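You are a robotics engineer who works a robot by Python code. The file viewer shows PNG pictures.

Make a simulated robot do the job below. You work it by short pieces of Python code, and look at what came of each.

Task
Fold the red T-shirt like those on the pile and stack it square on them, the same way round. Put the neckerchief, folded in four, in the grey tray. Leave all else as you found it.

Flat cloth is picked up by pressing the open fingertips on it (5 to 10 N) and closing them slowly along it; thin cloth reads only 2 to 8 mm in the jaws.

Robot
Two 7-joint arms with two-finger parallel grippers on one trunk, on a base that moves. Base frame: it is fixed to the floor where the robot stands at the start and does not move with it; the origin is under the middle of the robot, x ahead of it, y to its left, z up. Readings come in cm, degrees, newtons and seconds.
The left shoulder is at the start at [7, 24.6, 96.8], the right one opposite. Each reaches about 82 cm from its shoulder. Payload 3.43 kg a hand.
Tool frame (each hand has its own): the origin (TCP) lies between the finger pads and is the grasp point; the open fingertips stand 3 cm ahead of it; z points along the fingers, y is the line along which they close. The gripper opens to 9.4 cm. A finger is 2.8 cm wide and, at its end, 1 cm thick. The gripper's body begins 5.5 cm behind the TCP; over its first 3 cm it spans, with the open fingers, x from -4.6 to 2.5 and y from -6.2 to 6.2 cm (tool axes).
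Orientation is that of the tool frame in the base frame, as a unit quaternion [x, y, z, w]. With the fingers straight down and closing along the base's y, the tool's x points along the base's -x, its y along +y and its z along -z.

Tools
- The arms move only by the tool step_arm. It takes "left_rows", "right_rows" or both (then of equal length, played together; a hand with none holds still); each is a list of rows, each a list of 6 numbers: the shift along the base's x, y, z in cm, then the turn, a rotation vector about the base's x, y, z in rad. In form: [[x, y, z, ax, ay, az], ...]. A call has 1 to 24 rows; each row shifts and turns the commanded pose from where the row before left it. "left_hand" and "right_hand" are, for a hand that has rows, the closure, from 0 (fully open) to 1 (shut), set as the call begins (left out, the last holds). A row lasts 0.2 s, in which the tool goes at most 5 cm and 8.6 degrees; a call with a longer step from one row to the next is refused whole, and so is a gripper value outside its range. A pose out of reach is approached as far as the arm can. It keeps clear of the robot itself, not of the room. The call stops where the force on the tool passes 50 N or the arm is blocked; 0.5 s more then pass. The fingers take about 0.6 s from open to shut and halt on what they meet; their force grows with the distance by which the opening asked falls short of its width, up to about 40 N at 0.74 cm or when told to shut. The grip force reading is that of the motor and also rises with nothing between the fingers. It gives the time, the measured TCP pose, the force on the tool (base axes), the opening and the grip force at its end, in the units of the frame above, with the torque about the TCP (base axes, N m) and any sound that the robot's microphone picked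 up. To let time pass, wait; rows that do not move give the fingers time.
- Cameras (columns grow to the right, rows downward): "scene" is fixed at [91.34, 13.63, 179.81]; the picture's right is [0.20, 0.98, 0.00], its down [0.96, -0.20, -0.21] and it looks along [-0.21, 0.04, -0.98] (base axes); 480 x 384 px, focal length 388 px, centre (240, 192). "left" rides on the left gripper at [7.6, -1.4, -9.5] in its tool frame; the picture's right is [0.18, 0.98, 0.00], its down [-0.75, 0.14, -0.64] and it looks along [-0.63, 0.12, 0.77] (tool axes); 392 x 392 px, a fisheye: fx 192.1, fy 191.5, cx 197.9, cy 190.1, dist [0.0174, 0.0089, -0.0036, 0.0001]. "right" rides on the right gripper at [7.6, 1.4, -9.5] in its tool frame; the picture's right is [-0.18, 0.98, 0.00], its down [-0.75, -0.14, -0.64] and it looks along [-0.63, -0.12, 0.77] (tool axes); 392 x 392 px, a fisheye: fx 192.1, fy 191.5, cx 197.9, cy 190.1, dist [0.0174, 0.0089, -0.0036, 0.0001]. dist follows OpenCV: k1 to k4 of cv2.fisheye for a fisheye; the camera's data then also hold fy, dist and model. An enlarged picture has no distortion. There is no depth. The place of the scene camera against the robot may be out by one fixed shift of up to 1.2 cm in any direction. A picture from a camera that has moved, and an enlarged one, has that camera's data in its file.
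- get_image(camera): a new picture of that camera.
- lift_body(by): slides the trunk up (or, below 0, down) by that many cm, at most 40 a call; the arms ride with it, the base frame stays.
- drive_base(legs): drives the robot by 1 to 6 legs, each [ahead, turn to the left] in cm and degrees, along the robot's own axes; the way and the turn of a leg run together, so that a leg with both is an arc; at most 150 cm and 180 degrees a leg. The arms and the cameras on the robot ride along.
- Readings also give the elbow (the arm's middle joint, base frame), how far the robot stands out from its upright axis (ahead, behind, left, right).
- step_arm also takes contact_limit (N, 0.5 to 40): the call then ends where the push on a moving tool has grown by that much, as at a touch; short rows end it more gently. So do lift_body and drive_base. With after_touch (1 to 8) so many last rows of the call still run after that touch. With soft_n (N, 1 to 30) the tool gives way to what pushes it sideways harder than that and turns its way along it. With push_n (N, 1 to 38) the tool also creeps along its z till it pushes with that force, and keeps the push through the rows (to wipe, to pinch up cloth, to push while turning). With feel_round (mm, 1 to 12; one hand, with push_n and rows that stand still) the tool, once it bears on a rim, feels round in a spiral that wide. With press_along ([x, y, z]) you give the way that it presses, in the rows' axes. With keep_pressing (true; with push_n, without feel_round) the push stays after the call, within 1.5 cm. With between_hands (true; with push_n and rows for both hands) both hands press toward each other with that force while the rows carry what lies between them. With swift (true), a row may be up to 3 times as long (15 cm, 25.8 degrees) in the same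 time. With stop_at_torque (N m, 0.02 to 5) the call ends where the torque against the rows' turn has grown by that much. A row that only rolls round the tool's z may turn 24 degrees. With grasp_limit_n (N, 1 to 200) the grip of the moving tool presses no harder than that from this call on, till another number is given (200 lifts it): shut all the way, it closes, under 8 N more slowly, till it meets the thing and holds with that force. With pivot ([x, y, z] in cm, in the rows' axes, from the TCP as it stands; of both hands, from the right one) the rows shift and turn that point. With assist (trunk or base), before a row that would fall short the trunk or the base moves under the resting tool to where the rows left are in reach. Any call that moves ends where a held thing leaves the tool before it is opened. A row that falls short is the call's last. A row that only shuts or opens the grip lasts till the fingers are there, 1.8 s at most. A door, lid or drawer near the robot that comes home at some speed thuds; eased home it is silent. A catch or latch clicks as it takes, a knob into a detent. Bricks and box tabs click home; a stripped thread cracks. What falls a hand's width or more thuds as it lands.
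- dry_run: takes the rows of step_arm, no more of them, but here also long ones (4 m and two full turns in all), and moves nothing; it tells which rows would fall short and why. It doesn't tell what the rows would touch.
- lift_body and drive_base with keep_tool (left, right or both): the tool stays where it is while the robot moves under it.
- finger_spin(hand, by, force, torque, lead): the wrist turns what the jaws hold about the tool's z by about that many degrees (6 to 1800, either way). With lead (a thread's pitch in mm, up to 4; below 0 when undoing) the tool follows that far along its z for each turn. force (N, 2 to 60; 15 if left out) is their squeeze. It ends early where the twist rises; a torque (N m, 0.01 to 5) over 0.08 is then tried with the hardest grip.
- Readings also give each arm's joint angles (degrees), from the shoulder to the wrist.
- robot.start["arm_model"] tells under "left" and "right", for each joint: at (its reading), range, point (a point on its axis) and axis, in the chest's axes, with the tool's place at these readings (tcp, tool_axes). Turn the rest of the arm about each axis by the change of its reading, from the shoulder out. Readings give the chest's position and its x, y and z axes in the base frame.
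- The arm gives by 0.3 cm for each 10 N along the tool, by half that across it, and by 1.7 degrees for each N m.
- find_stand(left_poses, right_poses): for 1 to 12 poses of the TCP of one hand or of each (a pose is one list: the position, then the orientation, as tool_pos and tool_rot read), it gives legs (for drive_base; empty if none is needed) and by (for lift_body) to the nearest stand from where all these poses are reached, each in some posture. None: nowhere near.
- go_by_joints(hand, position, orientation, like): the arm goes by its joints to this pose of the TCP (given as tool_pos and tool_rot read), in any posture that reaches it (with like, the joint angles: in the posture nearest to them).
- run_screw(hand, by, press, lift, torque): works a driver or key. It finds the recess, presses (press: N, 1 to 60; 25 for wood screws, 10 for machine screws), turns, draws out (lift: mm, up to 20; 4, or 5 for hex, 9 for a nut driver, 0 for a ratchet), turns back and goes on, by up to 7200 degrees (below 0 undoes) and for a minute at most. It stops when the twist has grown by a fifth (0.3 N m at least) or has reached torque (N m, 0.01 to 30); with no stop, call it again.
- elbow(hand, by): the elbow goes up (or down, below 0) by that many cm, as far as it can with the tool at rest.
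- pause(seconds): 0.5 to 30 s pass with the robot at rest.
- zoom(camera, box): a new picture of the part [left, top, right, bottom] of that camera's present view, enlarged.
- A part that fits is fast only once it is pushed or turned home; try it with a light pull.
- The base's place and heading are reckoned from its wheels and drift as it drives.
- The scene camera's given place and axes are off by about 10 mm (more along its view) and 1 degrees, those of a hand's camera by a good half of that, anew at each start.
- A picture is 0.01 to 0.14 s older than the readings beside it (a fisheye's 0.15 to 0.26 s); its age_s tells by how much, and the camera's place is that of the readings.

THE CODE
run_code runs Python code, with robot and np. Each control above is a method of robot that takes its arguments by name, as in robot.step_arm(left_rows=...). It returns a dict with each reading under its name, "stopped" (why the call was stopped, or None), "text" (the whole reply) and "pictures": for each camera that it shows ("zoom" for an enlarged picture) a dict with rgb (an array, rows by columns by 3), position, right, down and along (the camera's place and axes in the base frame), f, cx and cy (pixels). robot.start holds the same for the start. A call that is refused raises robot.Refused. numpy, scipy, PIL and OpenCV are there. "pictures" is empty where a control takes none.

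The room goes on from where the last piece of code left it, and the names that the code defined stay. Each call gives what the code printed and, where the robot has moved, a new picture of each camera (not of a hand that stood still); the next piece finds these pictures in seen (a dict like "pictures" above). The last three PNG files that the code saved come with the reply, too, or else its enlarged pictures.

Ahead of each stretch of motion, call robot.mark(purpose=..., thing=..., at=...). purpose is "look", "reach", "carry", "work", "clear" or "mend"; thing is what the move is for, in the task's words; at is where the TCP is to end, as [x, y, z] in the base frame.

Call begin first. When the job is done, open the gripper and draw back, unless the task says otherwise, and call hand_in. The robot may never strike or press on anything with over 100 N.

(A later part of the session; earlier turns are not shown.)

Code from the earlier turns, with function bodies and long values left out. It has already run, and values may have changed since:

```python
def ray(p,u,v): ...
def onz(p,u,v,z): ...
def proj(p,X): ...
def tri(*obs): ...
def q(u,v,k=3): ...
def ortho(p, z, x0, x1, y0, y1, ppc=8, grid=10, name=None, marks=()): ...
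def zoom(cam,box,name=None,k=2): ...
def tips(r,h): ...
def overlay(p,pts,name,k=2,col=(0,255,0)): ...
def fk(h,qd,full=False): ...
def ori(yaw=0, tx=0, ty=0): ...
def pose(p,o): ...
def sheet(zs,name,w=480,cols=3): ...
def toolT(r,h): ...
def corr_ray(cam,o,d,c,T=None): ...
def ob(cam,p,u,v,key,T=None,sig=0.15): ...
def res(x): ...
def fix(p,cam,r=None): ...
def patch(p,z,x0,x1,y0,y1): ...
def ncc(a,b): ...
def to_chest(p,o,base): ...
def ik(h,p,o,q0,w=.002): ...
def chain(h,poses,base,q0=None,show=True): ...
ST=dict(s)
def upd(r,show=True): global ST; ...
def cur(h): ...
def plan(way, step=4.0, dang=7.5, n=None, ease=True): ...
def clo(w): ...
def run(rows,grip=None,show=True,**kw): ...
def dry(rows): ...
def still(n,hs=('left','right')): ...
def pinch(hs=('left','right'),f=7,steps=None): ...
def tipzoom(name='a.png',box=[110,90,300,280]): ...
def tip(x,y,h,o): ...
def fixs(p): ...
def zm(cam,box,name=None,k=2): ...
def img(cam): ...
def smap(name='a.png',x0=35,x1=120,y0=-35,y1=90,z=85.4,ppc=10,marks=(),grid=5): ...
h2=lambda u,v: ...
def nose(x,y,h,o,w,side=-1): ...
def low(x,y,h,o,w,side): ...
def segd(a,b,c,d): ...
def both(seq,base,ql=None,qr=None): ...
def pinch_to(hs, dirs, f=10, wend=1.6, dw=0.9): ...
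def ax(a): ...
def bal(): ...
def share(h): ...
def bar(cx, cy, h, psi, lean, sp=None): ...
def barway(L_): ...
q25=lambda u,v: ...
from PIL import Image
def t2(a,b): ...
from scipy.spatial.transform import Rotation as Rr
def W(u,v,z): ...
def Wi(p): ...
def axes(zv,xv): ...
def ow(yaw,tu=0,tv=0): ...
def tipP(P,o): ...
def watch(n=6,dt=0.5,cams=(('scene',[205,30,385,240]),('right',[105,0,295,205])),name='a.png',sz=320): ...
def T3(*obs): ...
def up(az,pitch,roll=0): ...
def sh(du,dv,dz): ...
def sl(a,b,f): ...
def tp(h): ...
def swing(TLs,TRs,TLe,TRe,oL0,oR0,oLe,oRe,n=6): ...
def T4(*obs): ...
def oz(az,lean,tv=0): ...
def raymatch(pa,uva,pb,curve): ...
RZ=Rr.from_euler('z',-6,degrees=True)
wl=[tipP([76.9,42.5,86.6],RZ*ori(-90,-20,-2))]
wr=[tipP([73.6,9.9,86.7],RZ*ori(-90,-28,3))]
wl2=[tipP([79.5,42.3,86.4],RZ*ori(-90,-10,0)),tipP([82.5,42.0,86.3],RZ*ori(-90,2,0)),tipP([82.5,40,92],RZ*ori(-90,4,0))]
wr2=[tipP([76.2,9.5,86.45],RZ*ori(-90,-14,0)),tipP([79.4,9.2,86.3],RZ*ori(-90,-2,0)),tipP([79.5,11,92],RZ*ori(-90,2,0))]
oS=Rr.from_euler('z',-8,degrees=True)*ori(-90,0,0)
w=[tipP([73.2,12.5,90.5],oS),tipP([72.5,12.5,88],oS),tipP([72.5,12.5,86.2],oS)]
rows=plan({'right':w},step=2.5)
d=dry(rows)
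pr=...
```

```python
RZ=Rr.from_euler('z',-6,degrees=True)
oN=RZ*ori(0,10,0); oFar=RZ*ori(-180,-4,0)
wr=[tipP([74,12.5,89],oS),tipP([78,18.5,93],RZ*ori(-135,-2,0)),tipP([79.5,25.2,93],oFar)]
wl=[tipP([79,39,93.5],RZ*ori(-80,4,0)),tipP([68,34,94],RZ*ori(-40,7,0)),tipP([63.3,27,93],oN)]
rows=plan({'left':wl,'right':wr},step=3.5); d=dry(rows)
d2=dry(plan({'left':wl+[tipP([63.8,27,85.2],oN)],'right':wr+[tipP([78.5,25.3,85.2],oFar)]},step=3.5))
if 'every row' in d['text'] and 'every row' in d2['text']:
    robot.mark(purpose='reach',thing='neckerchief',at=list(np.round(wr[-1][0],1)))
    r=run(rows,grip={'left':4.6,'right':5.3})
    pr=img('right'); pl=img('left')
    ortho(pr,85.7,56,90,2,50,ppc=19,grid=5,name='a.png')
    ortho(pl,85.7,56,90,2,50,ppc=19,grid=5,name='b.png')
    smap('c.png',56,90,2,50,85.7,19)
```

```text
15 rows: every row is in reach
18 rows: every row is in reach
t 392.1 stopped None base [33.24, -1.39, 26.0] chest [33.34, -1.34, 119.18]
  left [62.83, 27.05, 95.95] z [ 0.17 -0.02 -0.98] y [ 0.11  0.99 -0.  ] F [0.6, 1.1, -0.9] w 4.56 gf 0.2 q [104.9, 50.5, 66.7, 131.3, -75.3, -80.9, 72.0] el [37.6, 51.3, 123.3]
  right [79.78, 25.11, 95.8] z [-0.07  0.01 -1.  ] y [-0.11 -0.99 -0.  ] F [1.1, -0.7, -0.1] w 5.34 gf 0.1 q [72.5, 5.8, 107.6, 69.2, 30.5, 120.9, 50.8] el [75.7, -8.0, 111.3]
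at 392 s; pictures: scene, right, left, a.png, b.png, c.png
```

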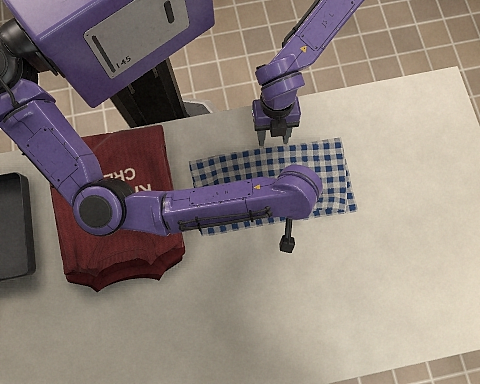

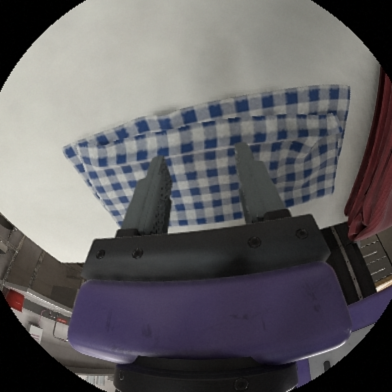

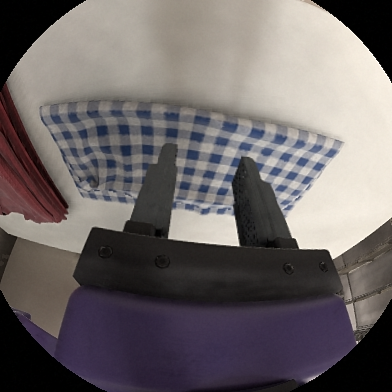

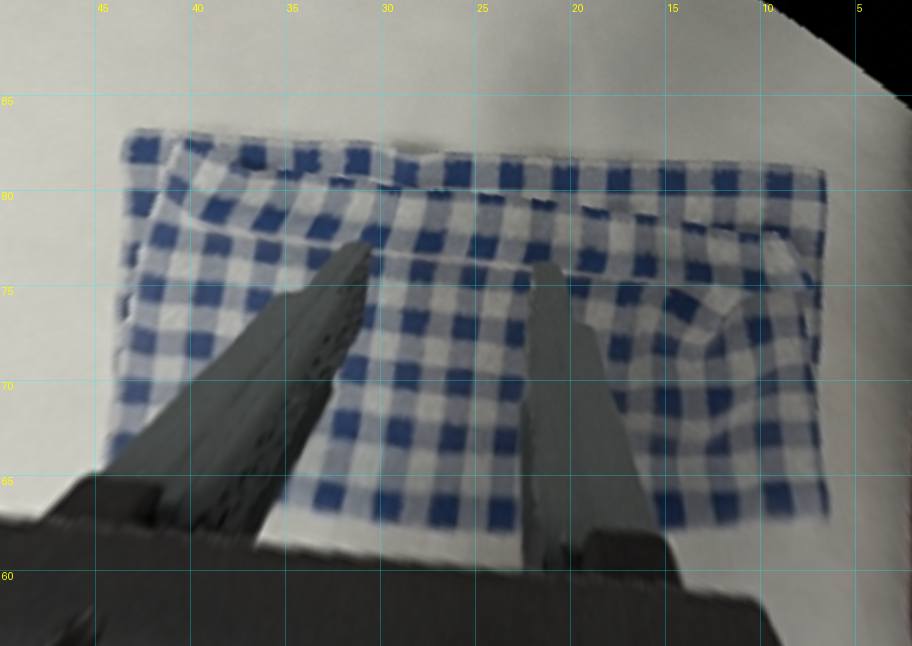

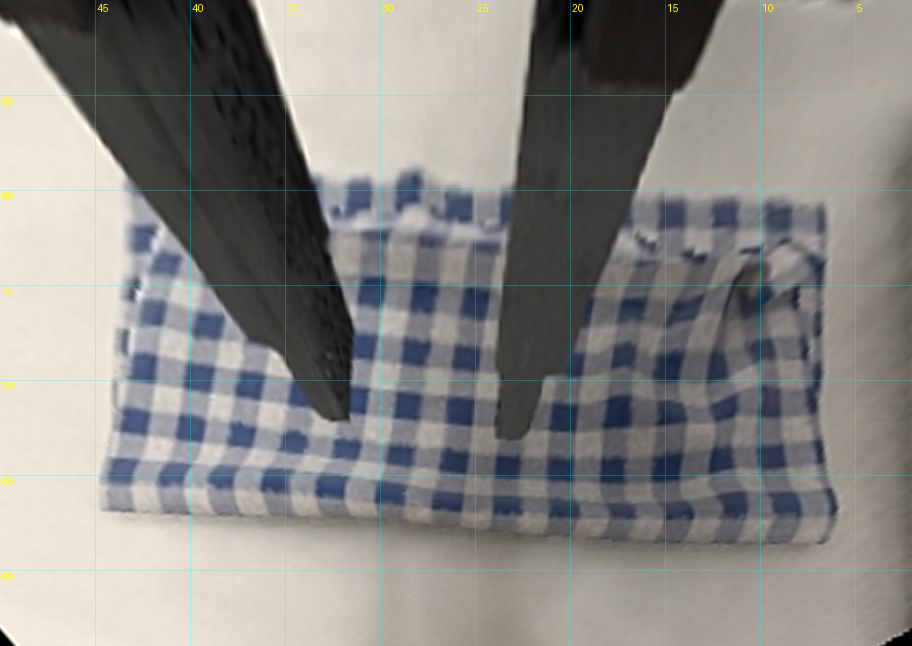

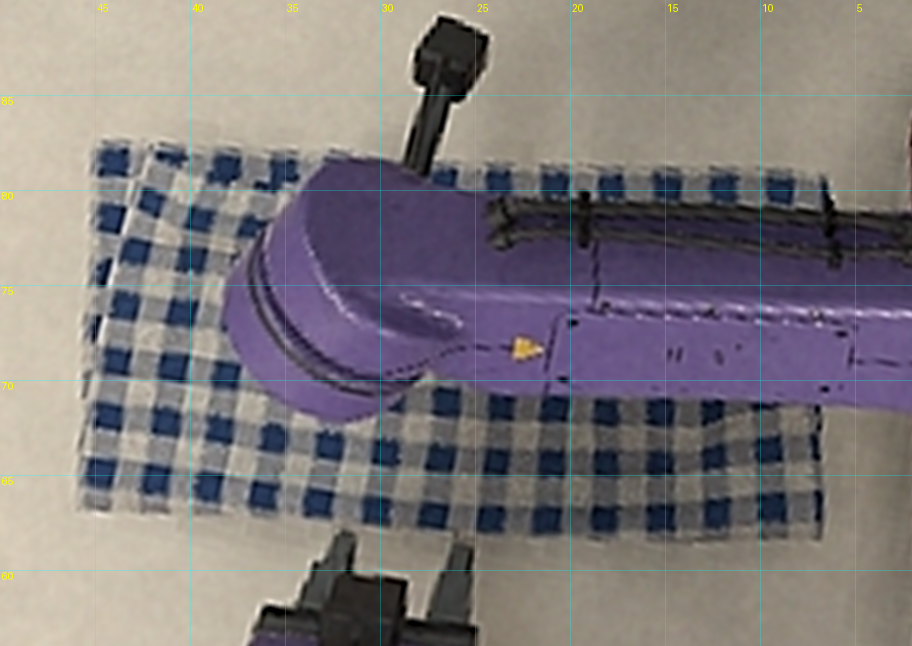

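```python
RZ=Rr.from_euler('z',-2.5,degrees=True)
oN=RZ*ori(0,6,0); oFar=RZ*ori(-180,-3,0)
wl=[tipP([63.9,25.45,89],oN),tipP([63.9,25.4,86.3],oN)]; wr=[tipP([79.6,24.9,89],oFar),tipP([79.6,24.9,86.2],oFar)]
rows=plan({'left':wl,'right':wr},step=2.2)
for h in rows: rows[h]=np.vstack([rows[h],[[0,0,-0.45,0,0,0]]*2])
d=dry(rows)
if 'every row' in d['text']:
    robot.mark(purpose='reach',thing='neckerchief',at=[79.6,24.9,88.1])
    r=run(rows,grip={'left':4.4,'right':4.8},show=False)
    r=run(still(4),push_n=9,keep_pressing=True)
    z3=zm('right',[120,90,290,230],'a.png',2)
    z2=zm('left',[120,90,290,240],'b.png',2)
```

```text
6 rows: every row is in reach
t 395.0 stopped None base [33.24, -1.39, 26.0] chest [33.18, -1.42, 119.14]
  left [63.63, 25.4, 88.23] z [ 0.1  -0.   -0.99] y [0.04 1.   0.  ] F [1.5, 2.4, 9.9] w 4.25 gf 0.1 q [96.0, 40.9, 62.3, 122.8, -83.3, -75.8, 77.2] el [42.3, 49.5, 120.2]
  right [79.75, 24.89, 88.03] z [-0.05  0.   -1.  ] y [-0.04 -1.    0.  ] F [1.5, -1.3, 10.5] w 4.76 gf 0.0 q [65.3, 4.7, 105.5, 65.4, 28.7, 111.3, 49.6] el [74.3, -8.0, 107.7]
at 395 s; pictures: scene, right, left, a.png, b.png
```

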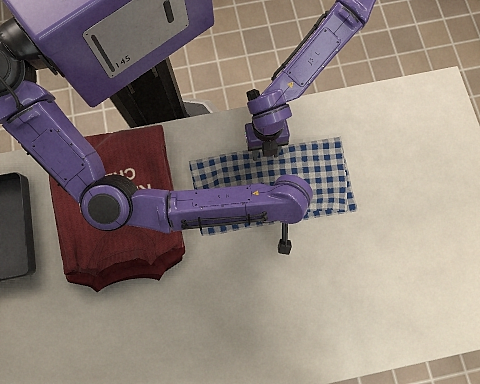

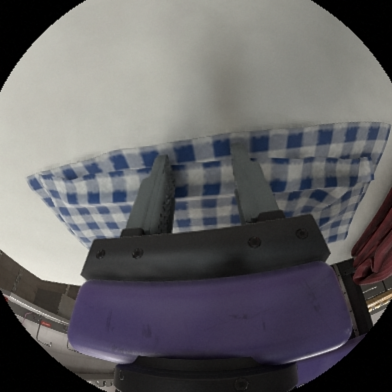

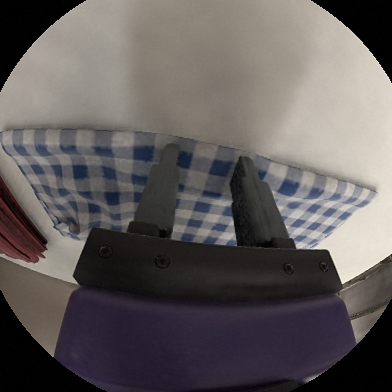

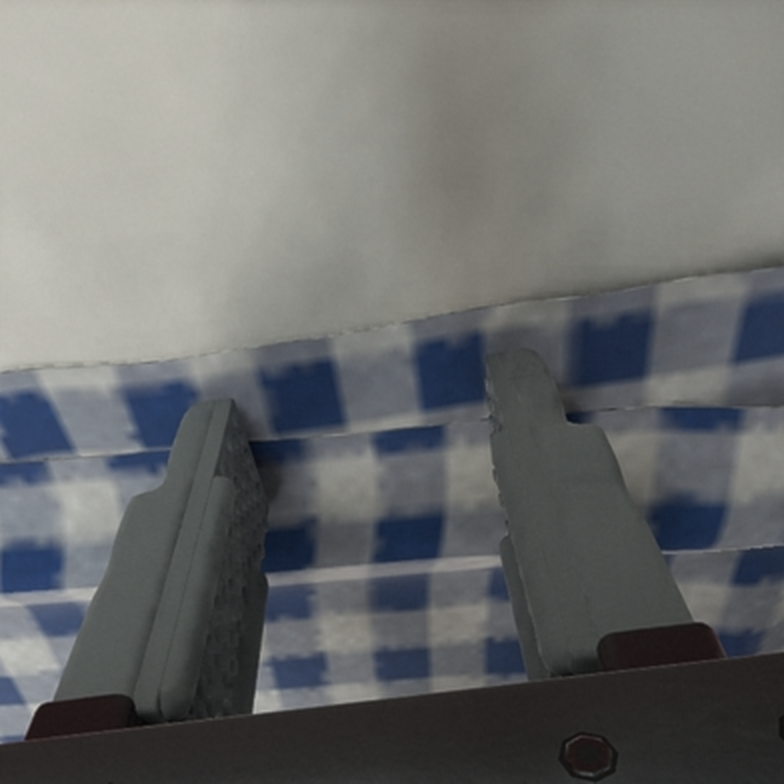

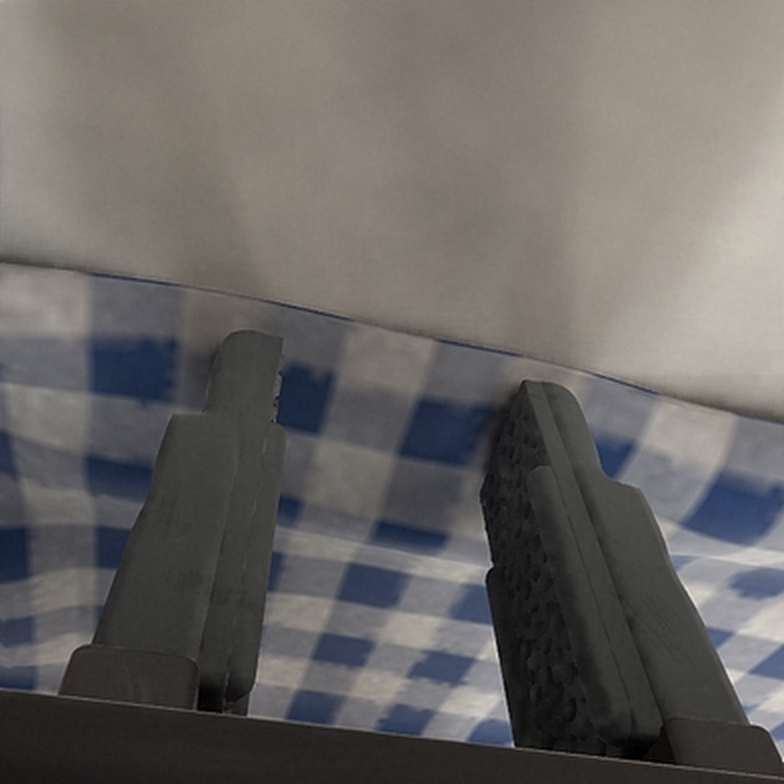

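```python
r=run(still(3),grip={'left':0,'right':0},push_n=9)
z3=zm('right',[120,90,290,230],'a.png',2)
if ST['left_grip_width']>0.08 and ST['right_grip_width']>0.08:
    TLs,TRs=tp('left'),tp('right')
    wl=[tipP(TLs+[0,0,7],oN)]; wr=[tipP(TRs+[0,0,7],oFar)]
    robot.mark(purpose='work',thing='neckerchief',at=list(np.round(wr[-1][0],1)))
    r=run(plan({'left':wl,'right':wr},step=1.8))
    z3=zm('right',[70,50,340,240],'b.png',2)
    z2=zm('left',[70,50,340,250],'c.png',2)
```

```text
t 400.6 stopped None base [33.24, -1.39, 26.0] chest [33.18, -1.43, 119.11]
  left [63.61, 25.36, 88.24] z [ 0.11 -0.   -0.99] y [0.05 1.   0.  ] F [1.9, 1.8, 8.8] w 0.39 gf 4.2 q [96.3, 40.9, 62.1, 123.1, -83.7, -75.5, 77.4] el [42.3, 49.5, 120.3]
  right [79.63, 24.96, 88.03] z [-0.05 -0.   -1.  ] y [-0.04 -1.    0.  ] F [-0.4, -1.2, 9.7] w 0.23 gf 13.3 q [65.5, 4.5, 105.2, 65.3, 28.9, 111.4, 49.6] el [74.3, -7.9, 107.8]
t 402.1 stopped None base [33.24, -1.39, 26.0] chest [33.35, -1.32, 119.12]
  left [63.66, 25.37, 94.88] z [ 0.1 -0.  -1. ] y [0.05 1.   0.  ] F [1.0, 0.5, -1.0] w 0.2 gf 40.0 q [105.1, 43.0, 65.6, 126.6, -70.8, -81.8, 77.2] el [41.0, 49.8, 123.9]
  right [79.74, 24.95, 94.64] z [-0.06  0.01 -1.  ] y [-0.05 -1.   -0.  ] F [0.2, -0.2, -0.2] w 0.23 gf 13.4 q [72.2, 6.5, 106.0, 69.9, 31.8, 118.5, 49.1] el [75.8, -8.3, 111.0]
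at 402 s; pictures: scene, right, left, a.png, b.png, c.png
```

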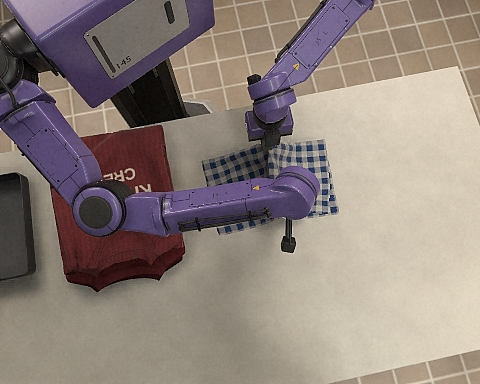

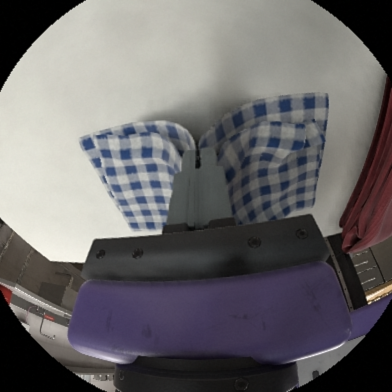

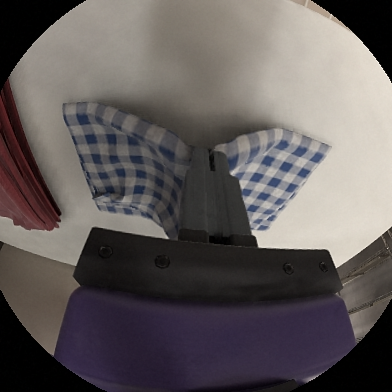

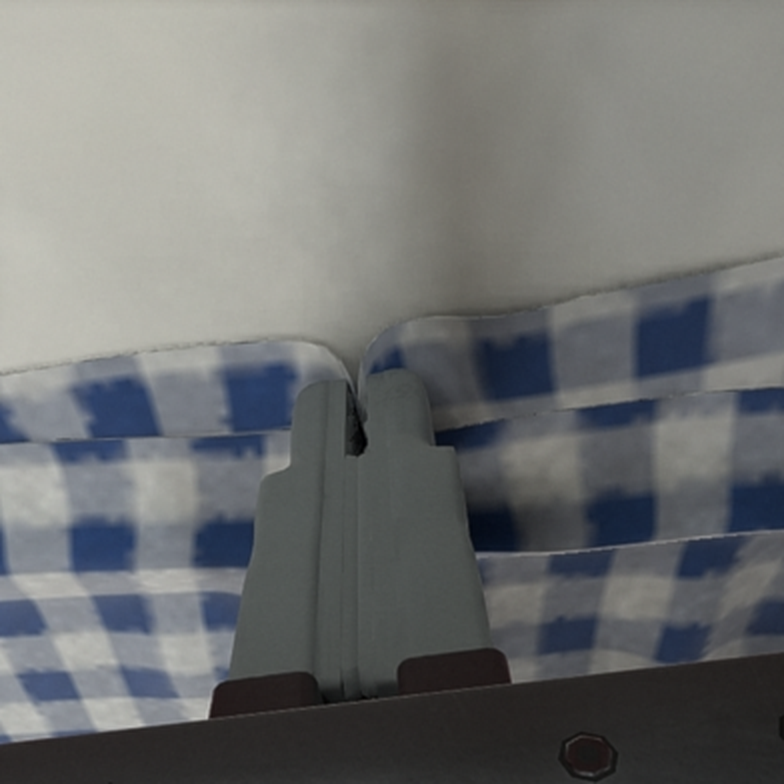

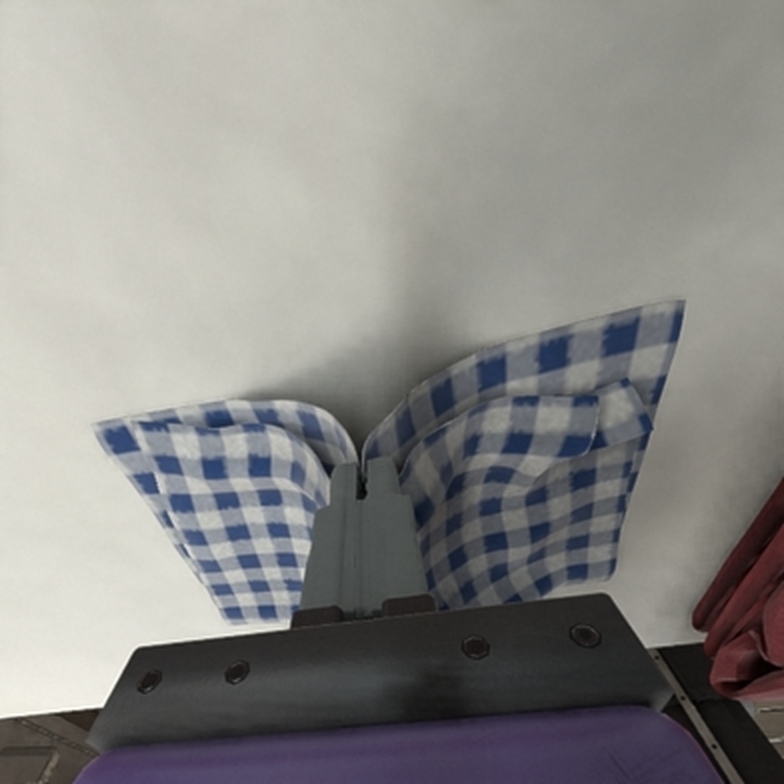

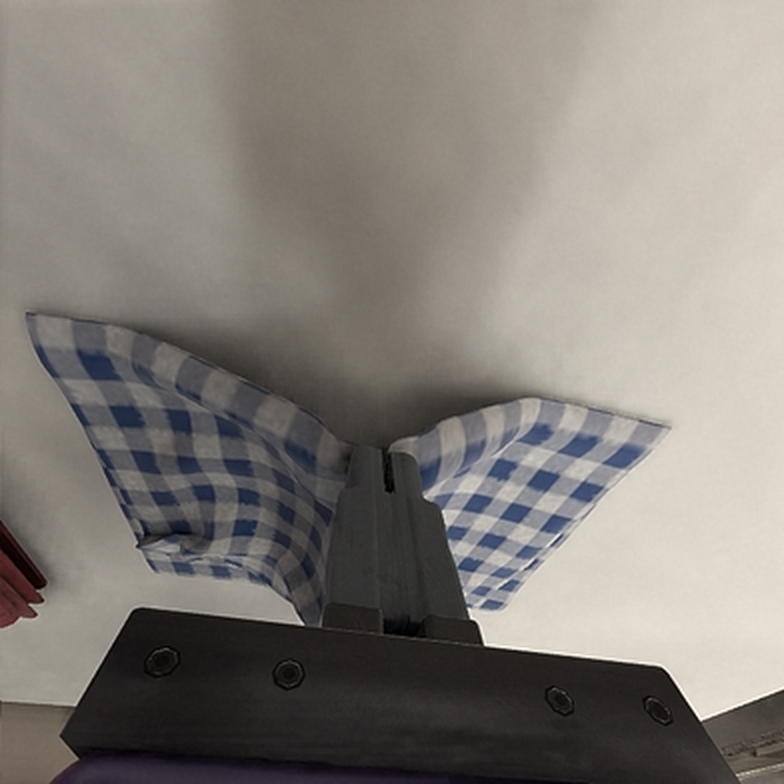

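```python
pl0,ol0=cur('left'); pr0,or0=cur('right'); TLs,TRs=tp('left'),tp('right')
C0=(TLs+TRs)/2; dl=TLs-C0; dl[2]=0; dl*= (np.linalg.norm(dl)-0.05)/np.linalg.norm(dl)
beta0=np.degrees(np.arctan2(dl[1],dl[0])); print(C0,dl,beta0)
oLb=Rr.from_euler('z',-beta0,degrees=True)*oN; oRb=Rr.from_euler('z',-beta0,degrees=True)*oFar; HS=np.linalg.norm(dl)
def bar2(C,beta,lean=0):
    # bar from right hand to left hand along az beta; lean>0: hands tilt toward the bar's left side (az beta+90)
    Rz=Rr.from_euler('z',beta,degrees=True); Rx=Rr.from_euler('x',-lean,degrees=True); C=np.array(C,float)
    return tipP(C+Rz.apply([HS,0,0]),Rz*Rx*oLb), tipP(C-Rz.apply([HS,0,0]),Rz*Rx*oRb)
def way2(L_):
    P=[bar2(*a) for a in L_]; return {'left':[p[0] for p in P],'right':[p[1] for p in P]}
Ce=W(54.5,2,112)
seq=[(C0+[0,0,11],beta0,0)]+[(np.array([*(C0[:2]+(Ce[:2]-C0[:2])*f),C0[2]+11+(112-C0[2]-11)*min(1,f*1.5)]),beta0-102*f,0) for f in (0.17,0.33,0.5,0.67,0.83,1)]
way=way2(seq); rows=plan(way,step=3.0,dang=6.5); d=dry(rows)
print(np.round(Wi(way['left'][-1][0]),1),np.round(Wi(way['right'][-1][0]),1))
print(np.round(bar2([70,-45,90],0,30)[0][1].apply([0,0,1]),2))
```

```text
[71.75996601 25.16770303 91.76973576] [-7.75641228  0.20023931  0.        ] 178.52118228238325
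22 rows: every row is in reach
[ 59.6   8.2 115. ] [ 49.5  -4.1 115. ]
[-0.1  -0.5  -0.86]
at 402 s; pictures: scene
```

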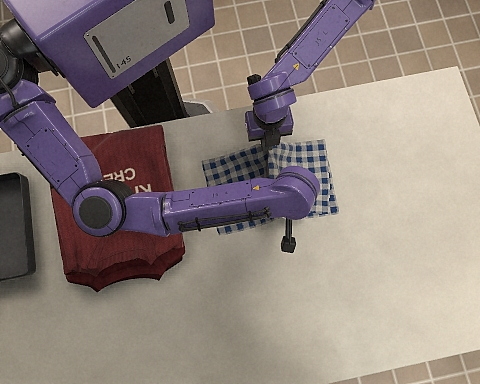

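```python
robot.mark(purpose='carry',thing='neckerchief',at=list(np.round(way['right'][-1][0],1)))
r=run(rows)
z1=zm('scene',[190,120,400,300],'a.png',2)
z3=zm('right',[110,70,300,240],'b.png',2)
z2=zm('left',[110,70,300,250],'c.png',2)
```

```text
t 407.3 stopped None base [33.24, -1.39, 26.0] chest [33.34, -1.31, 119.19]
  left [83.13, 32.17, 114.85] z [-0.03 -0.1  -0.99] y [ 0.97 -0.25 -0.  ] F [-0.5, -0.2, -0.7] w 0.2 gf 39.6 q [102.0, 15.0, 95.9, 56.7, -31.7, -130.6, -38.8] el [51.8, 40.4, 125.5]
  right [79.43, 16.62, 114.93] z [ 0.01  0.05 -1.  ] y [-0.97  0.25  0.  ] F [1.2, 0.0, 0.2] w 0.23 gf 13.3 q [88.8, 20.8, 115.3, 90.3, 28.6, 146.9, 140.2] el [79.1, -14.8, 119.9]
at 408 s; pictures: scene, right, left, a.png, b.png, c.png
```

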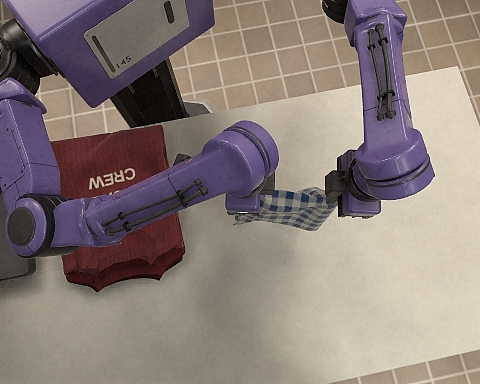

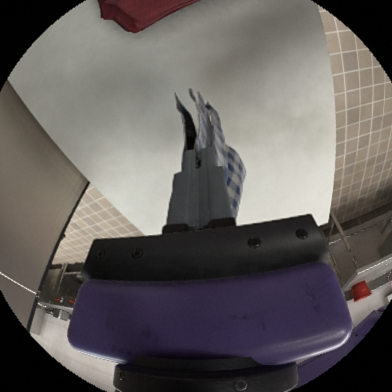

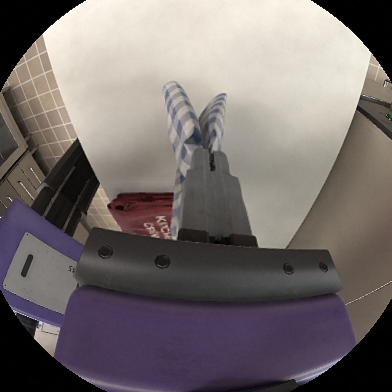

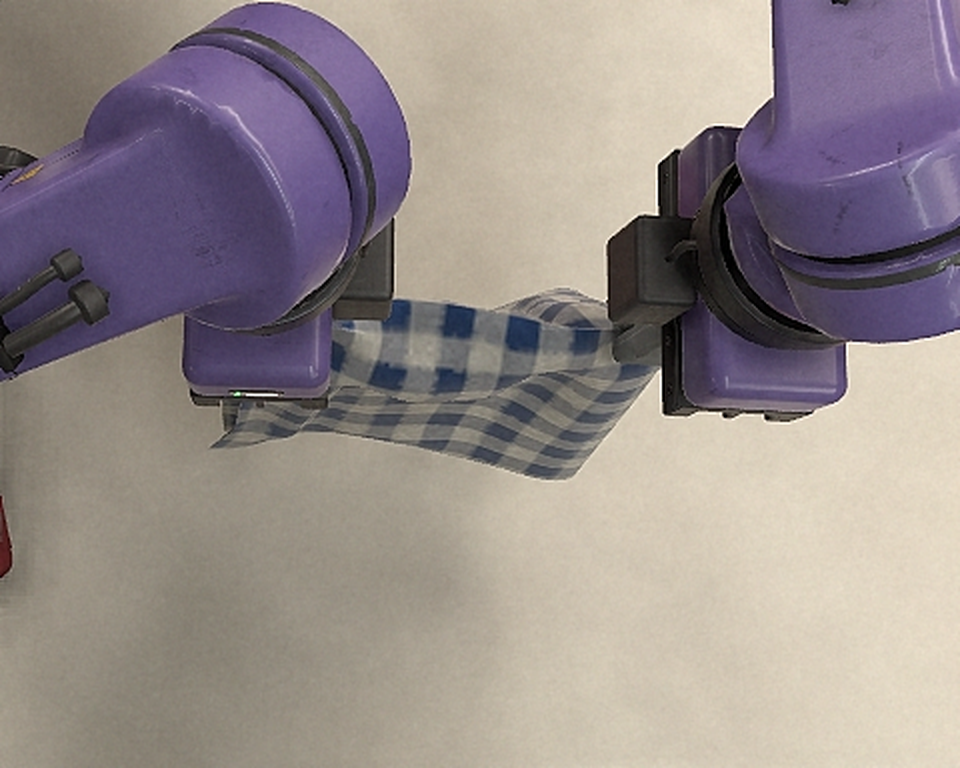

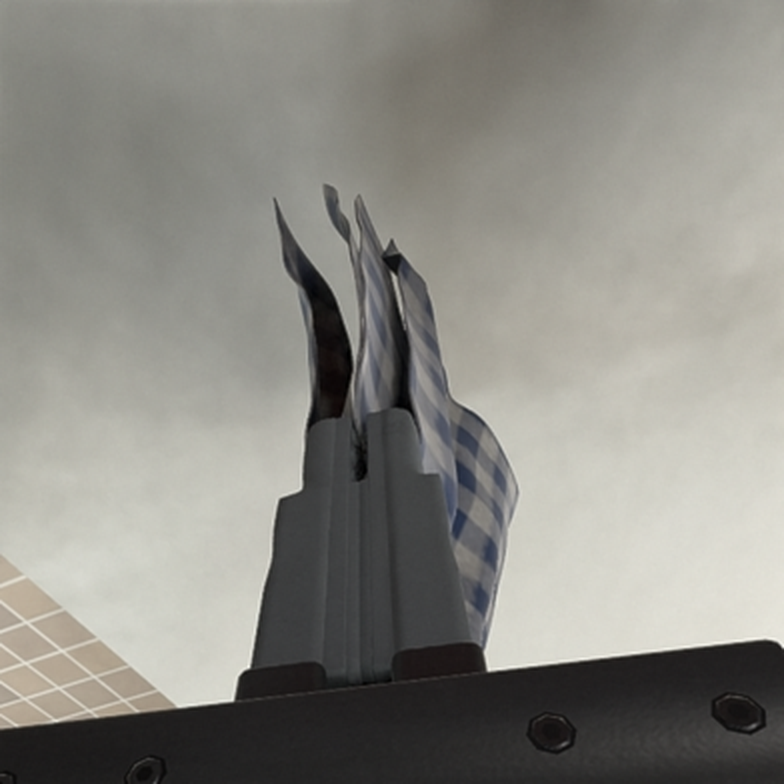

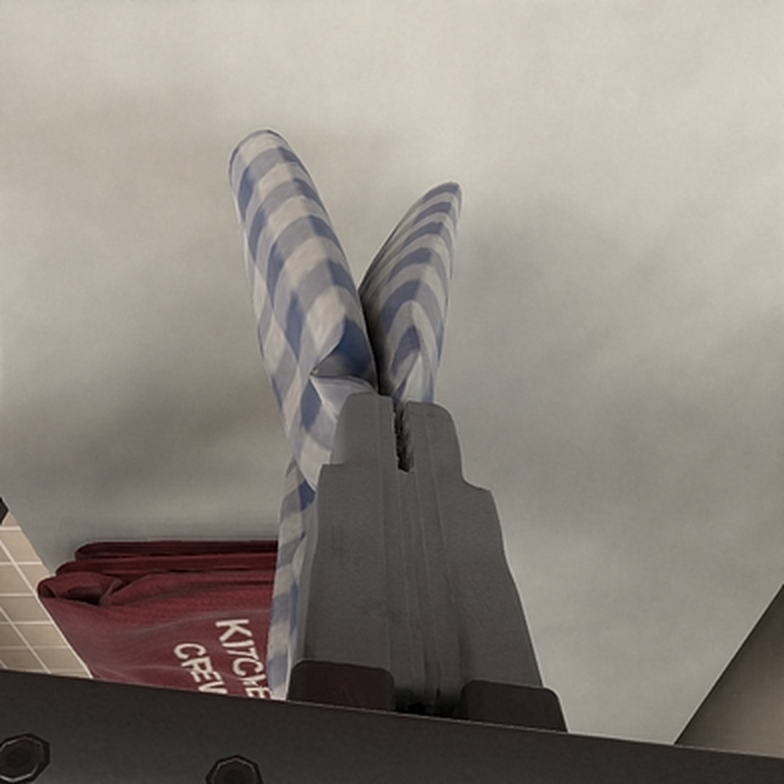

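```python
robot.mark(purpose='carry',thing='neckerchief',at=[62,-44,115])
r=robot.drive_base(legs=[[0,-74]]); upd(r)
upd(robot.pause(seconds=1.0),False)
pr=img('right'); pl=img('left'); ps=img('scene')
Image.fromarray(pr['rgb']).resize((784,784),Image.LANCZOS).save('r.png')
Image.fromarray(pl['rgb']).resize((784,784),Image.LANCZOS).save('l.png')
overlay(ps,list(tips(ST,'left'))+list(tips(ST,'right')),'c.png')
```

```text
t 411.9 stopped None base [33.27, -1.08, -44.7] chest [33.38, -1.29, 119.19]
  left [81.16, -37.55, 114.85] z [-0.1  -0.01 -0.99] y [ 0.07 -1.   -0.  ] F [-0.4, 0.2, -0.7] w 0.2 gf 40.0 q [102.1, 15.0, 95.8, 56.7, -31.5, -130.5, -39.2] el [78.8, -5.2, 125.5]
  right [65.21, -39.18, 114.89] z [ 0.05  0.   -1.  ] y [-0.08  1.    0.  ] F [0.2, -0.7, -0.1] w 0.23 gf 13.0 q [88.8, 20.9, 115.3, 90.4, 28.7, 146.9, 140.1] el [35.3, -49.0, 119.9]
at 414 s; pictures: scene, right, left, r.png, l.png, c.png
```

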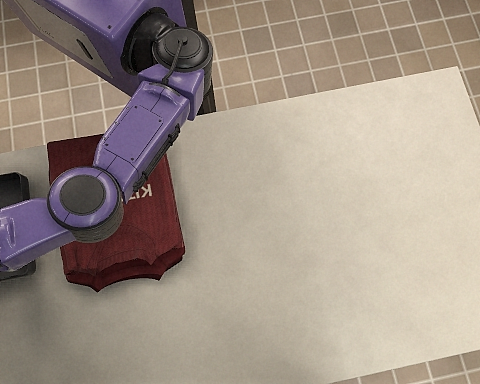

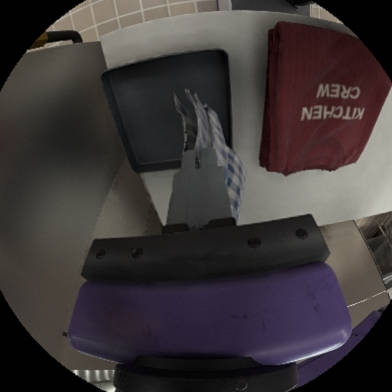

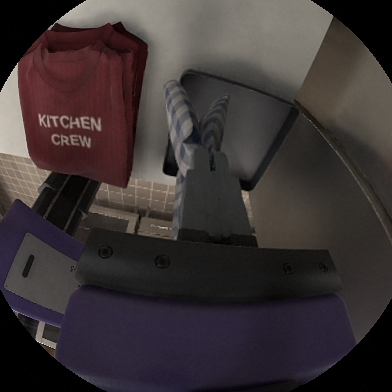

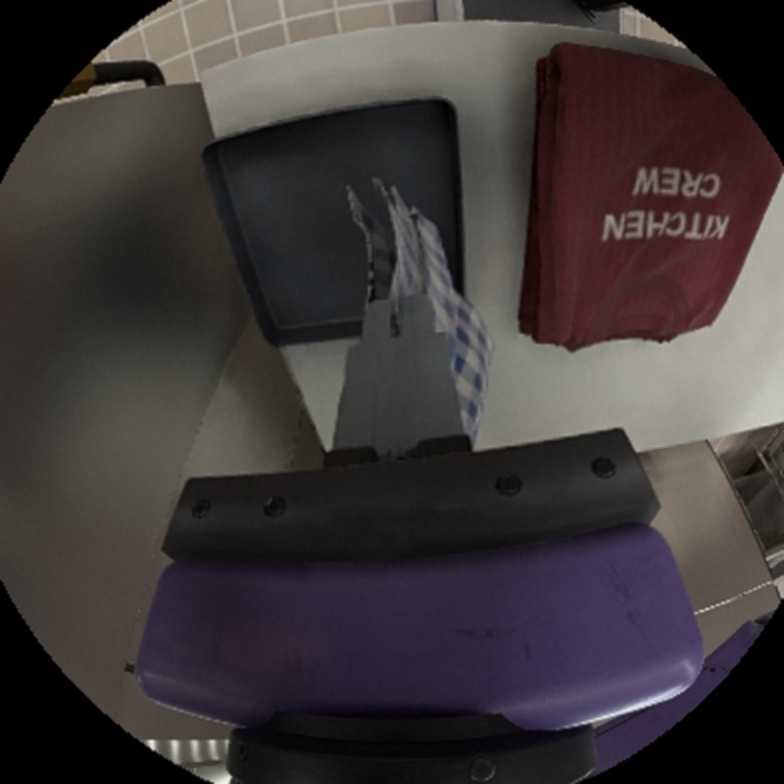

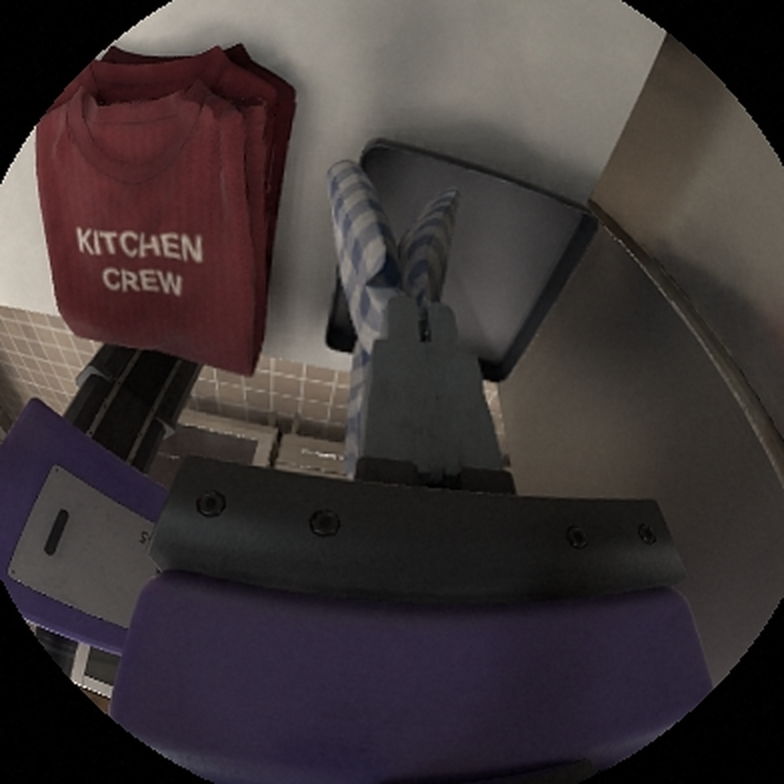

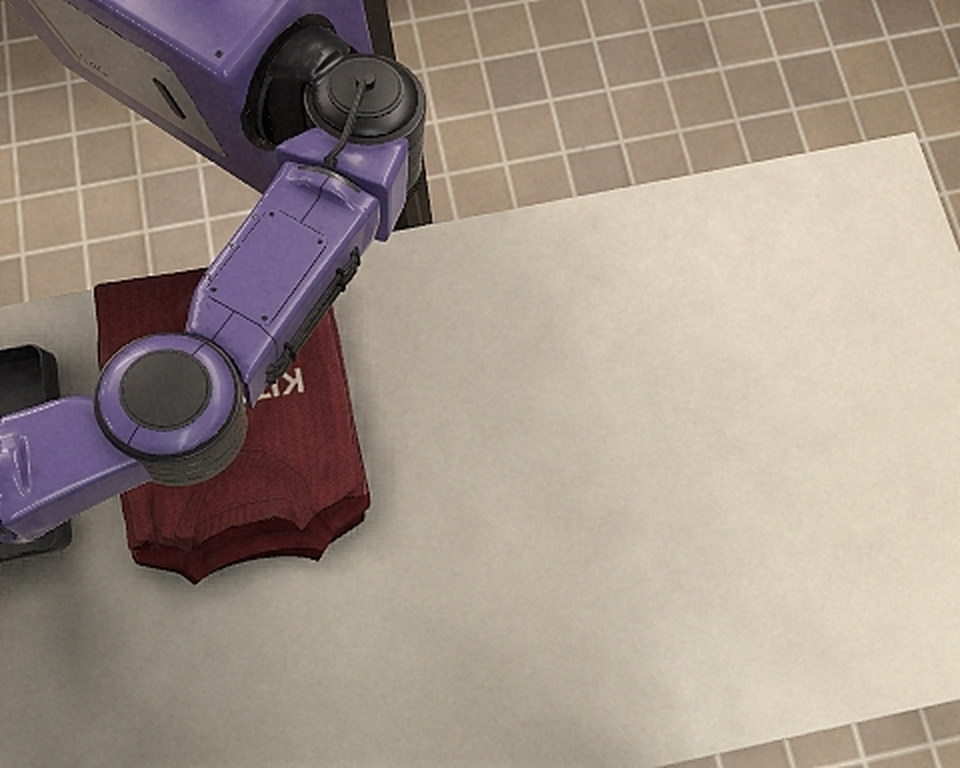

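```python
z3=zm('right',[85,20,260,200],'a.png',2)
z2=zm('left',[150,50,320,205],'b.png',2)
a=ortho(pr,89,45,92,-66,-20,ppc=16,grid=5,name='o1.png'); b=ortho(pl,89,45,92,-66,-20,ppc=16,grid=5,name='o2.png')
A=Image.open('o1.png').convert('RGB'); B=Image.open('o2.png').convert('RGB')
im=np.hstack([np.array(A),np.array(B)]).astype(float); im=255*(im/255)**0.6
Image.fromarray(im.astype(np.uint8)).save('c.png')
for n in 'ab':
    im=np.array(Image.open(n+'.png').convert('RGB')).astype(float); Image.fromarray((255*(im/255)**0.6).astype(np.uint8)).save(n+'.png')
```

```text
at 414 s; pictures: c.png, a.png, b.png
```

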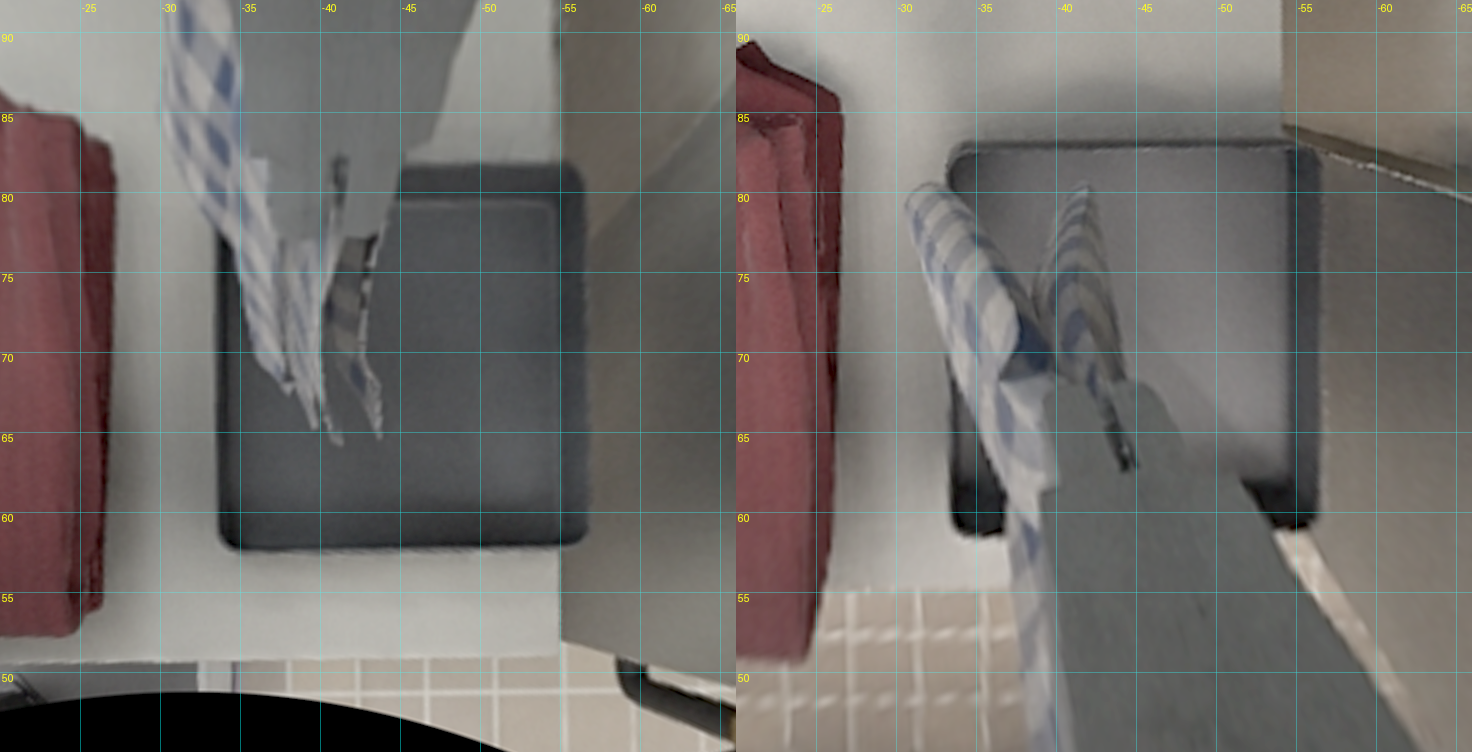

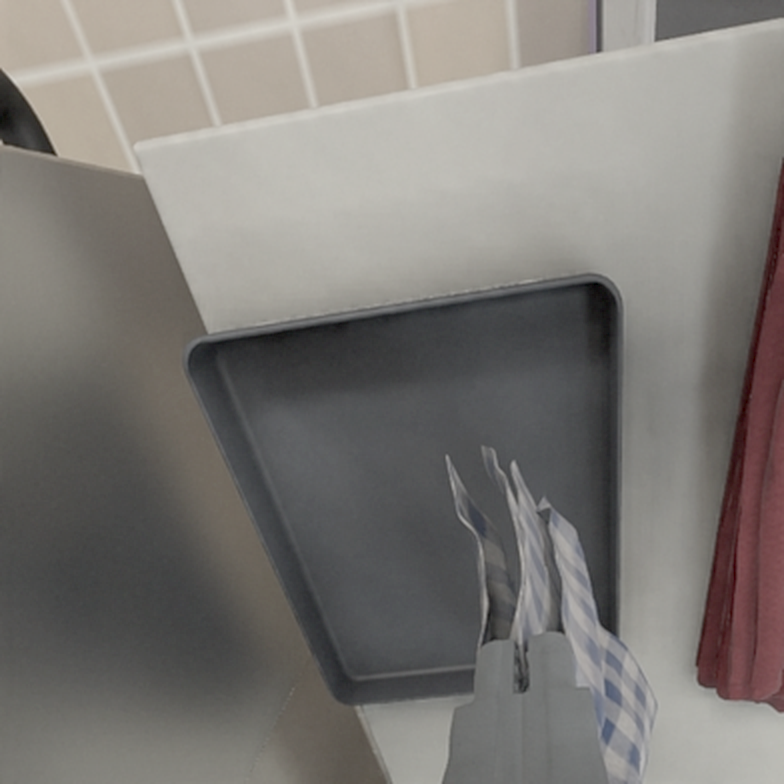

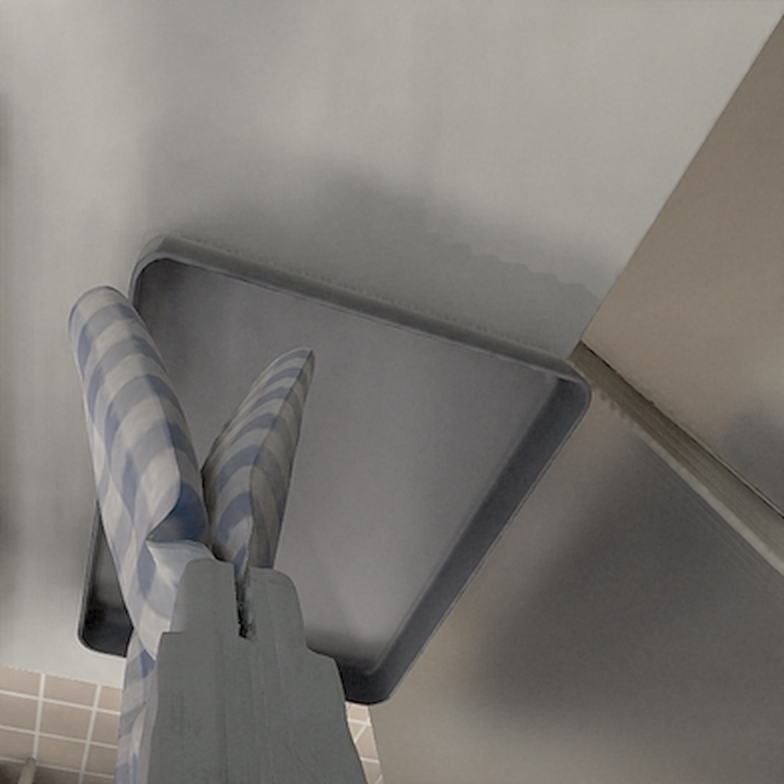

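```python
print('tips',np.round(tp('left'),1),np.round(tp('right'),1))
for z in (95,): 
    print('tubes',[np.round(onz(z2,*h2(*uv),z),1) for uv in [(100,288),(308,350)]])
    print('corners',[np.round(onz(z3,*h2(*uv),z),1) for uv in [(448,455),(487,447),(514,462),(545,500)]])
print(T4((z2,(75,320)),(z3,(657,705))))
seq=[([70.6,-45,108],2,20),([70.6,-51,104],0,38),([70.6,-50,102],0,38),([70.6,-44,96],0,35),([70.6,-38.8,87.2],0,30)]
rows=plan(way2(seq),step=3.0); d=dry(rows)
```

```text
tips [ 80.8 -37.6 111.9] [ 65.3 -39.2 111.9]
tubes [array([ 82. , -32.4,  95. ]), array([ 82.1, -40.8,  95. ])]
corners [array([ 63.2, -42.7,  95. ]), array([ 63.1, -40.8,  95. ]), array([ 63.9, -39.5,  95. ]), array([ 65.9, -38.1,  95. ])]
(array([ 80.5, -31.4,  94.5]), [0.12, 0.12])
14 rows: every row is in reach
at 414 s; pictures: scene
```

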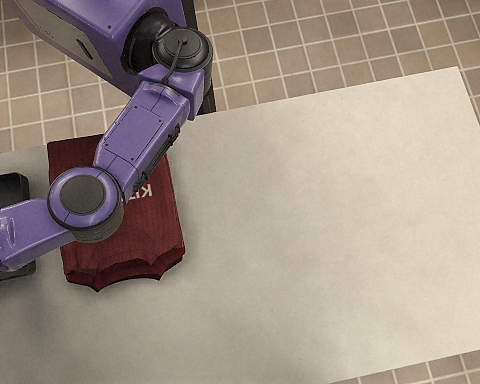

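```python
seq=[([71.5,-44,110],3,22),([70.5,-50,106.5],0,42)]
way=way2(seq); rows=plan(way,step=2.5,dang=5.5); d=dry(rows)
if 'every row' in d['text']:
    robot.mark(purpose='carry',thing='neckerchief',at=list(np.round(way['right'][-1][0],1)))
    r=run(rows)
    upd(robot.pause(seconds=0.8),False)
def br(n):
    im=np.array(Image.open(n).convert('RGB')).astype(float); Image.fromarray((255*(im/255)**0.65).astype(np.uint8)).save(n)
z3=zm('right',[150,40,350,240],'a.png',2); br('a.png')
z2=zm('left',[50,40,250,240],'b.png',2); br('b.png')
```

```text
9 rows: every row is in reach
t 416.2 stopped None base [33.27, -1.08, -44.7] chest [33.32, -1.32, 119.11]
  left [78.57, -47.97, 108.72] z [-0.11 -0.67 -0.74] y [-0.02 -0.74  0.67] F [1.5, -0.4, -1.2] w 0.2 gf 40.2 q [80.4, 21.7, 110.2, 75.9, -80.5, -72.2, -68.2] el [81.0, -2.5, 115.5]
  right [62.61, -47.9, 108.72] z [ 0.05 -0.67 -0.74] y [ 0.02  0.74 -0.67] F [1.3, 0.1, 0.6] w 0.23 gf 12.3 q [95.4, 28.9, 90.3, 106.0, 1.3, 141.4, 149.9] el [31.8, -50.6, 121.7]
at 418 s; pictures: scene, right, left, a.png, b.png
```

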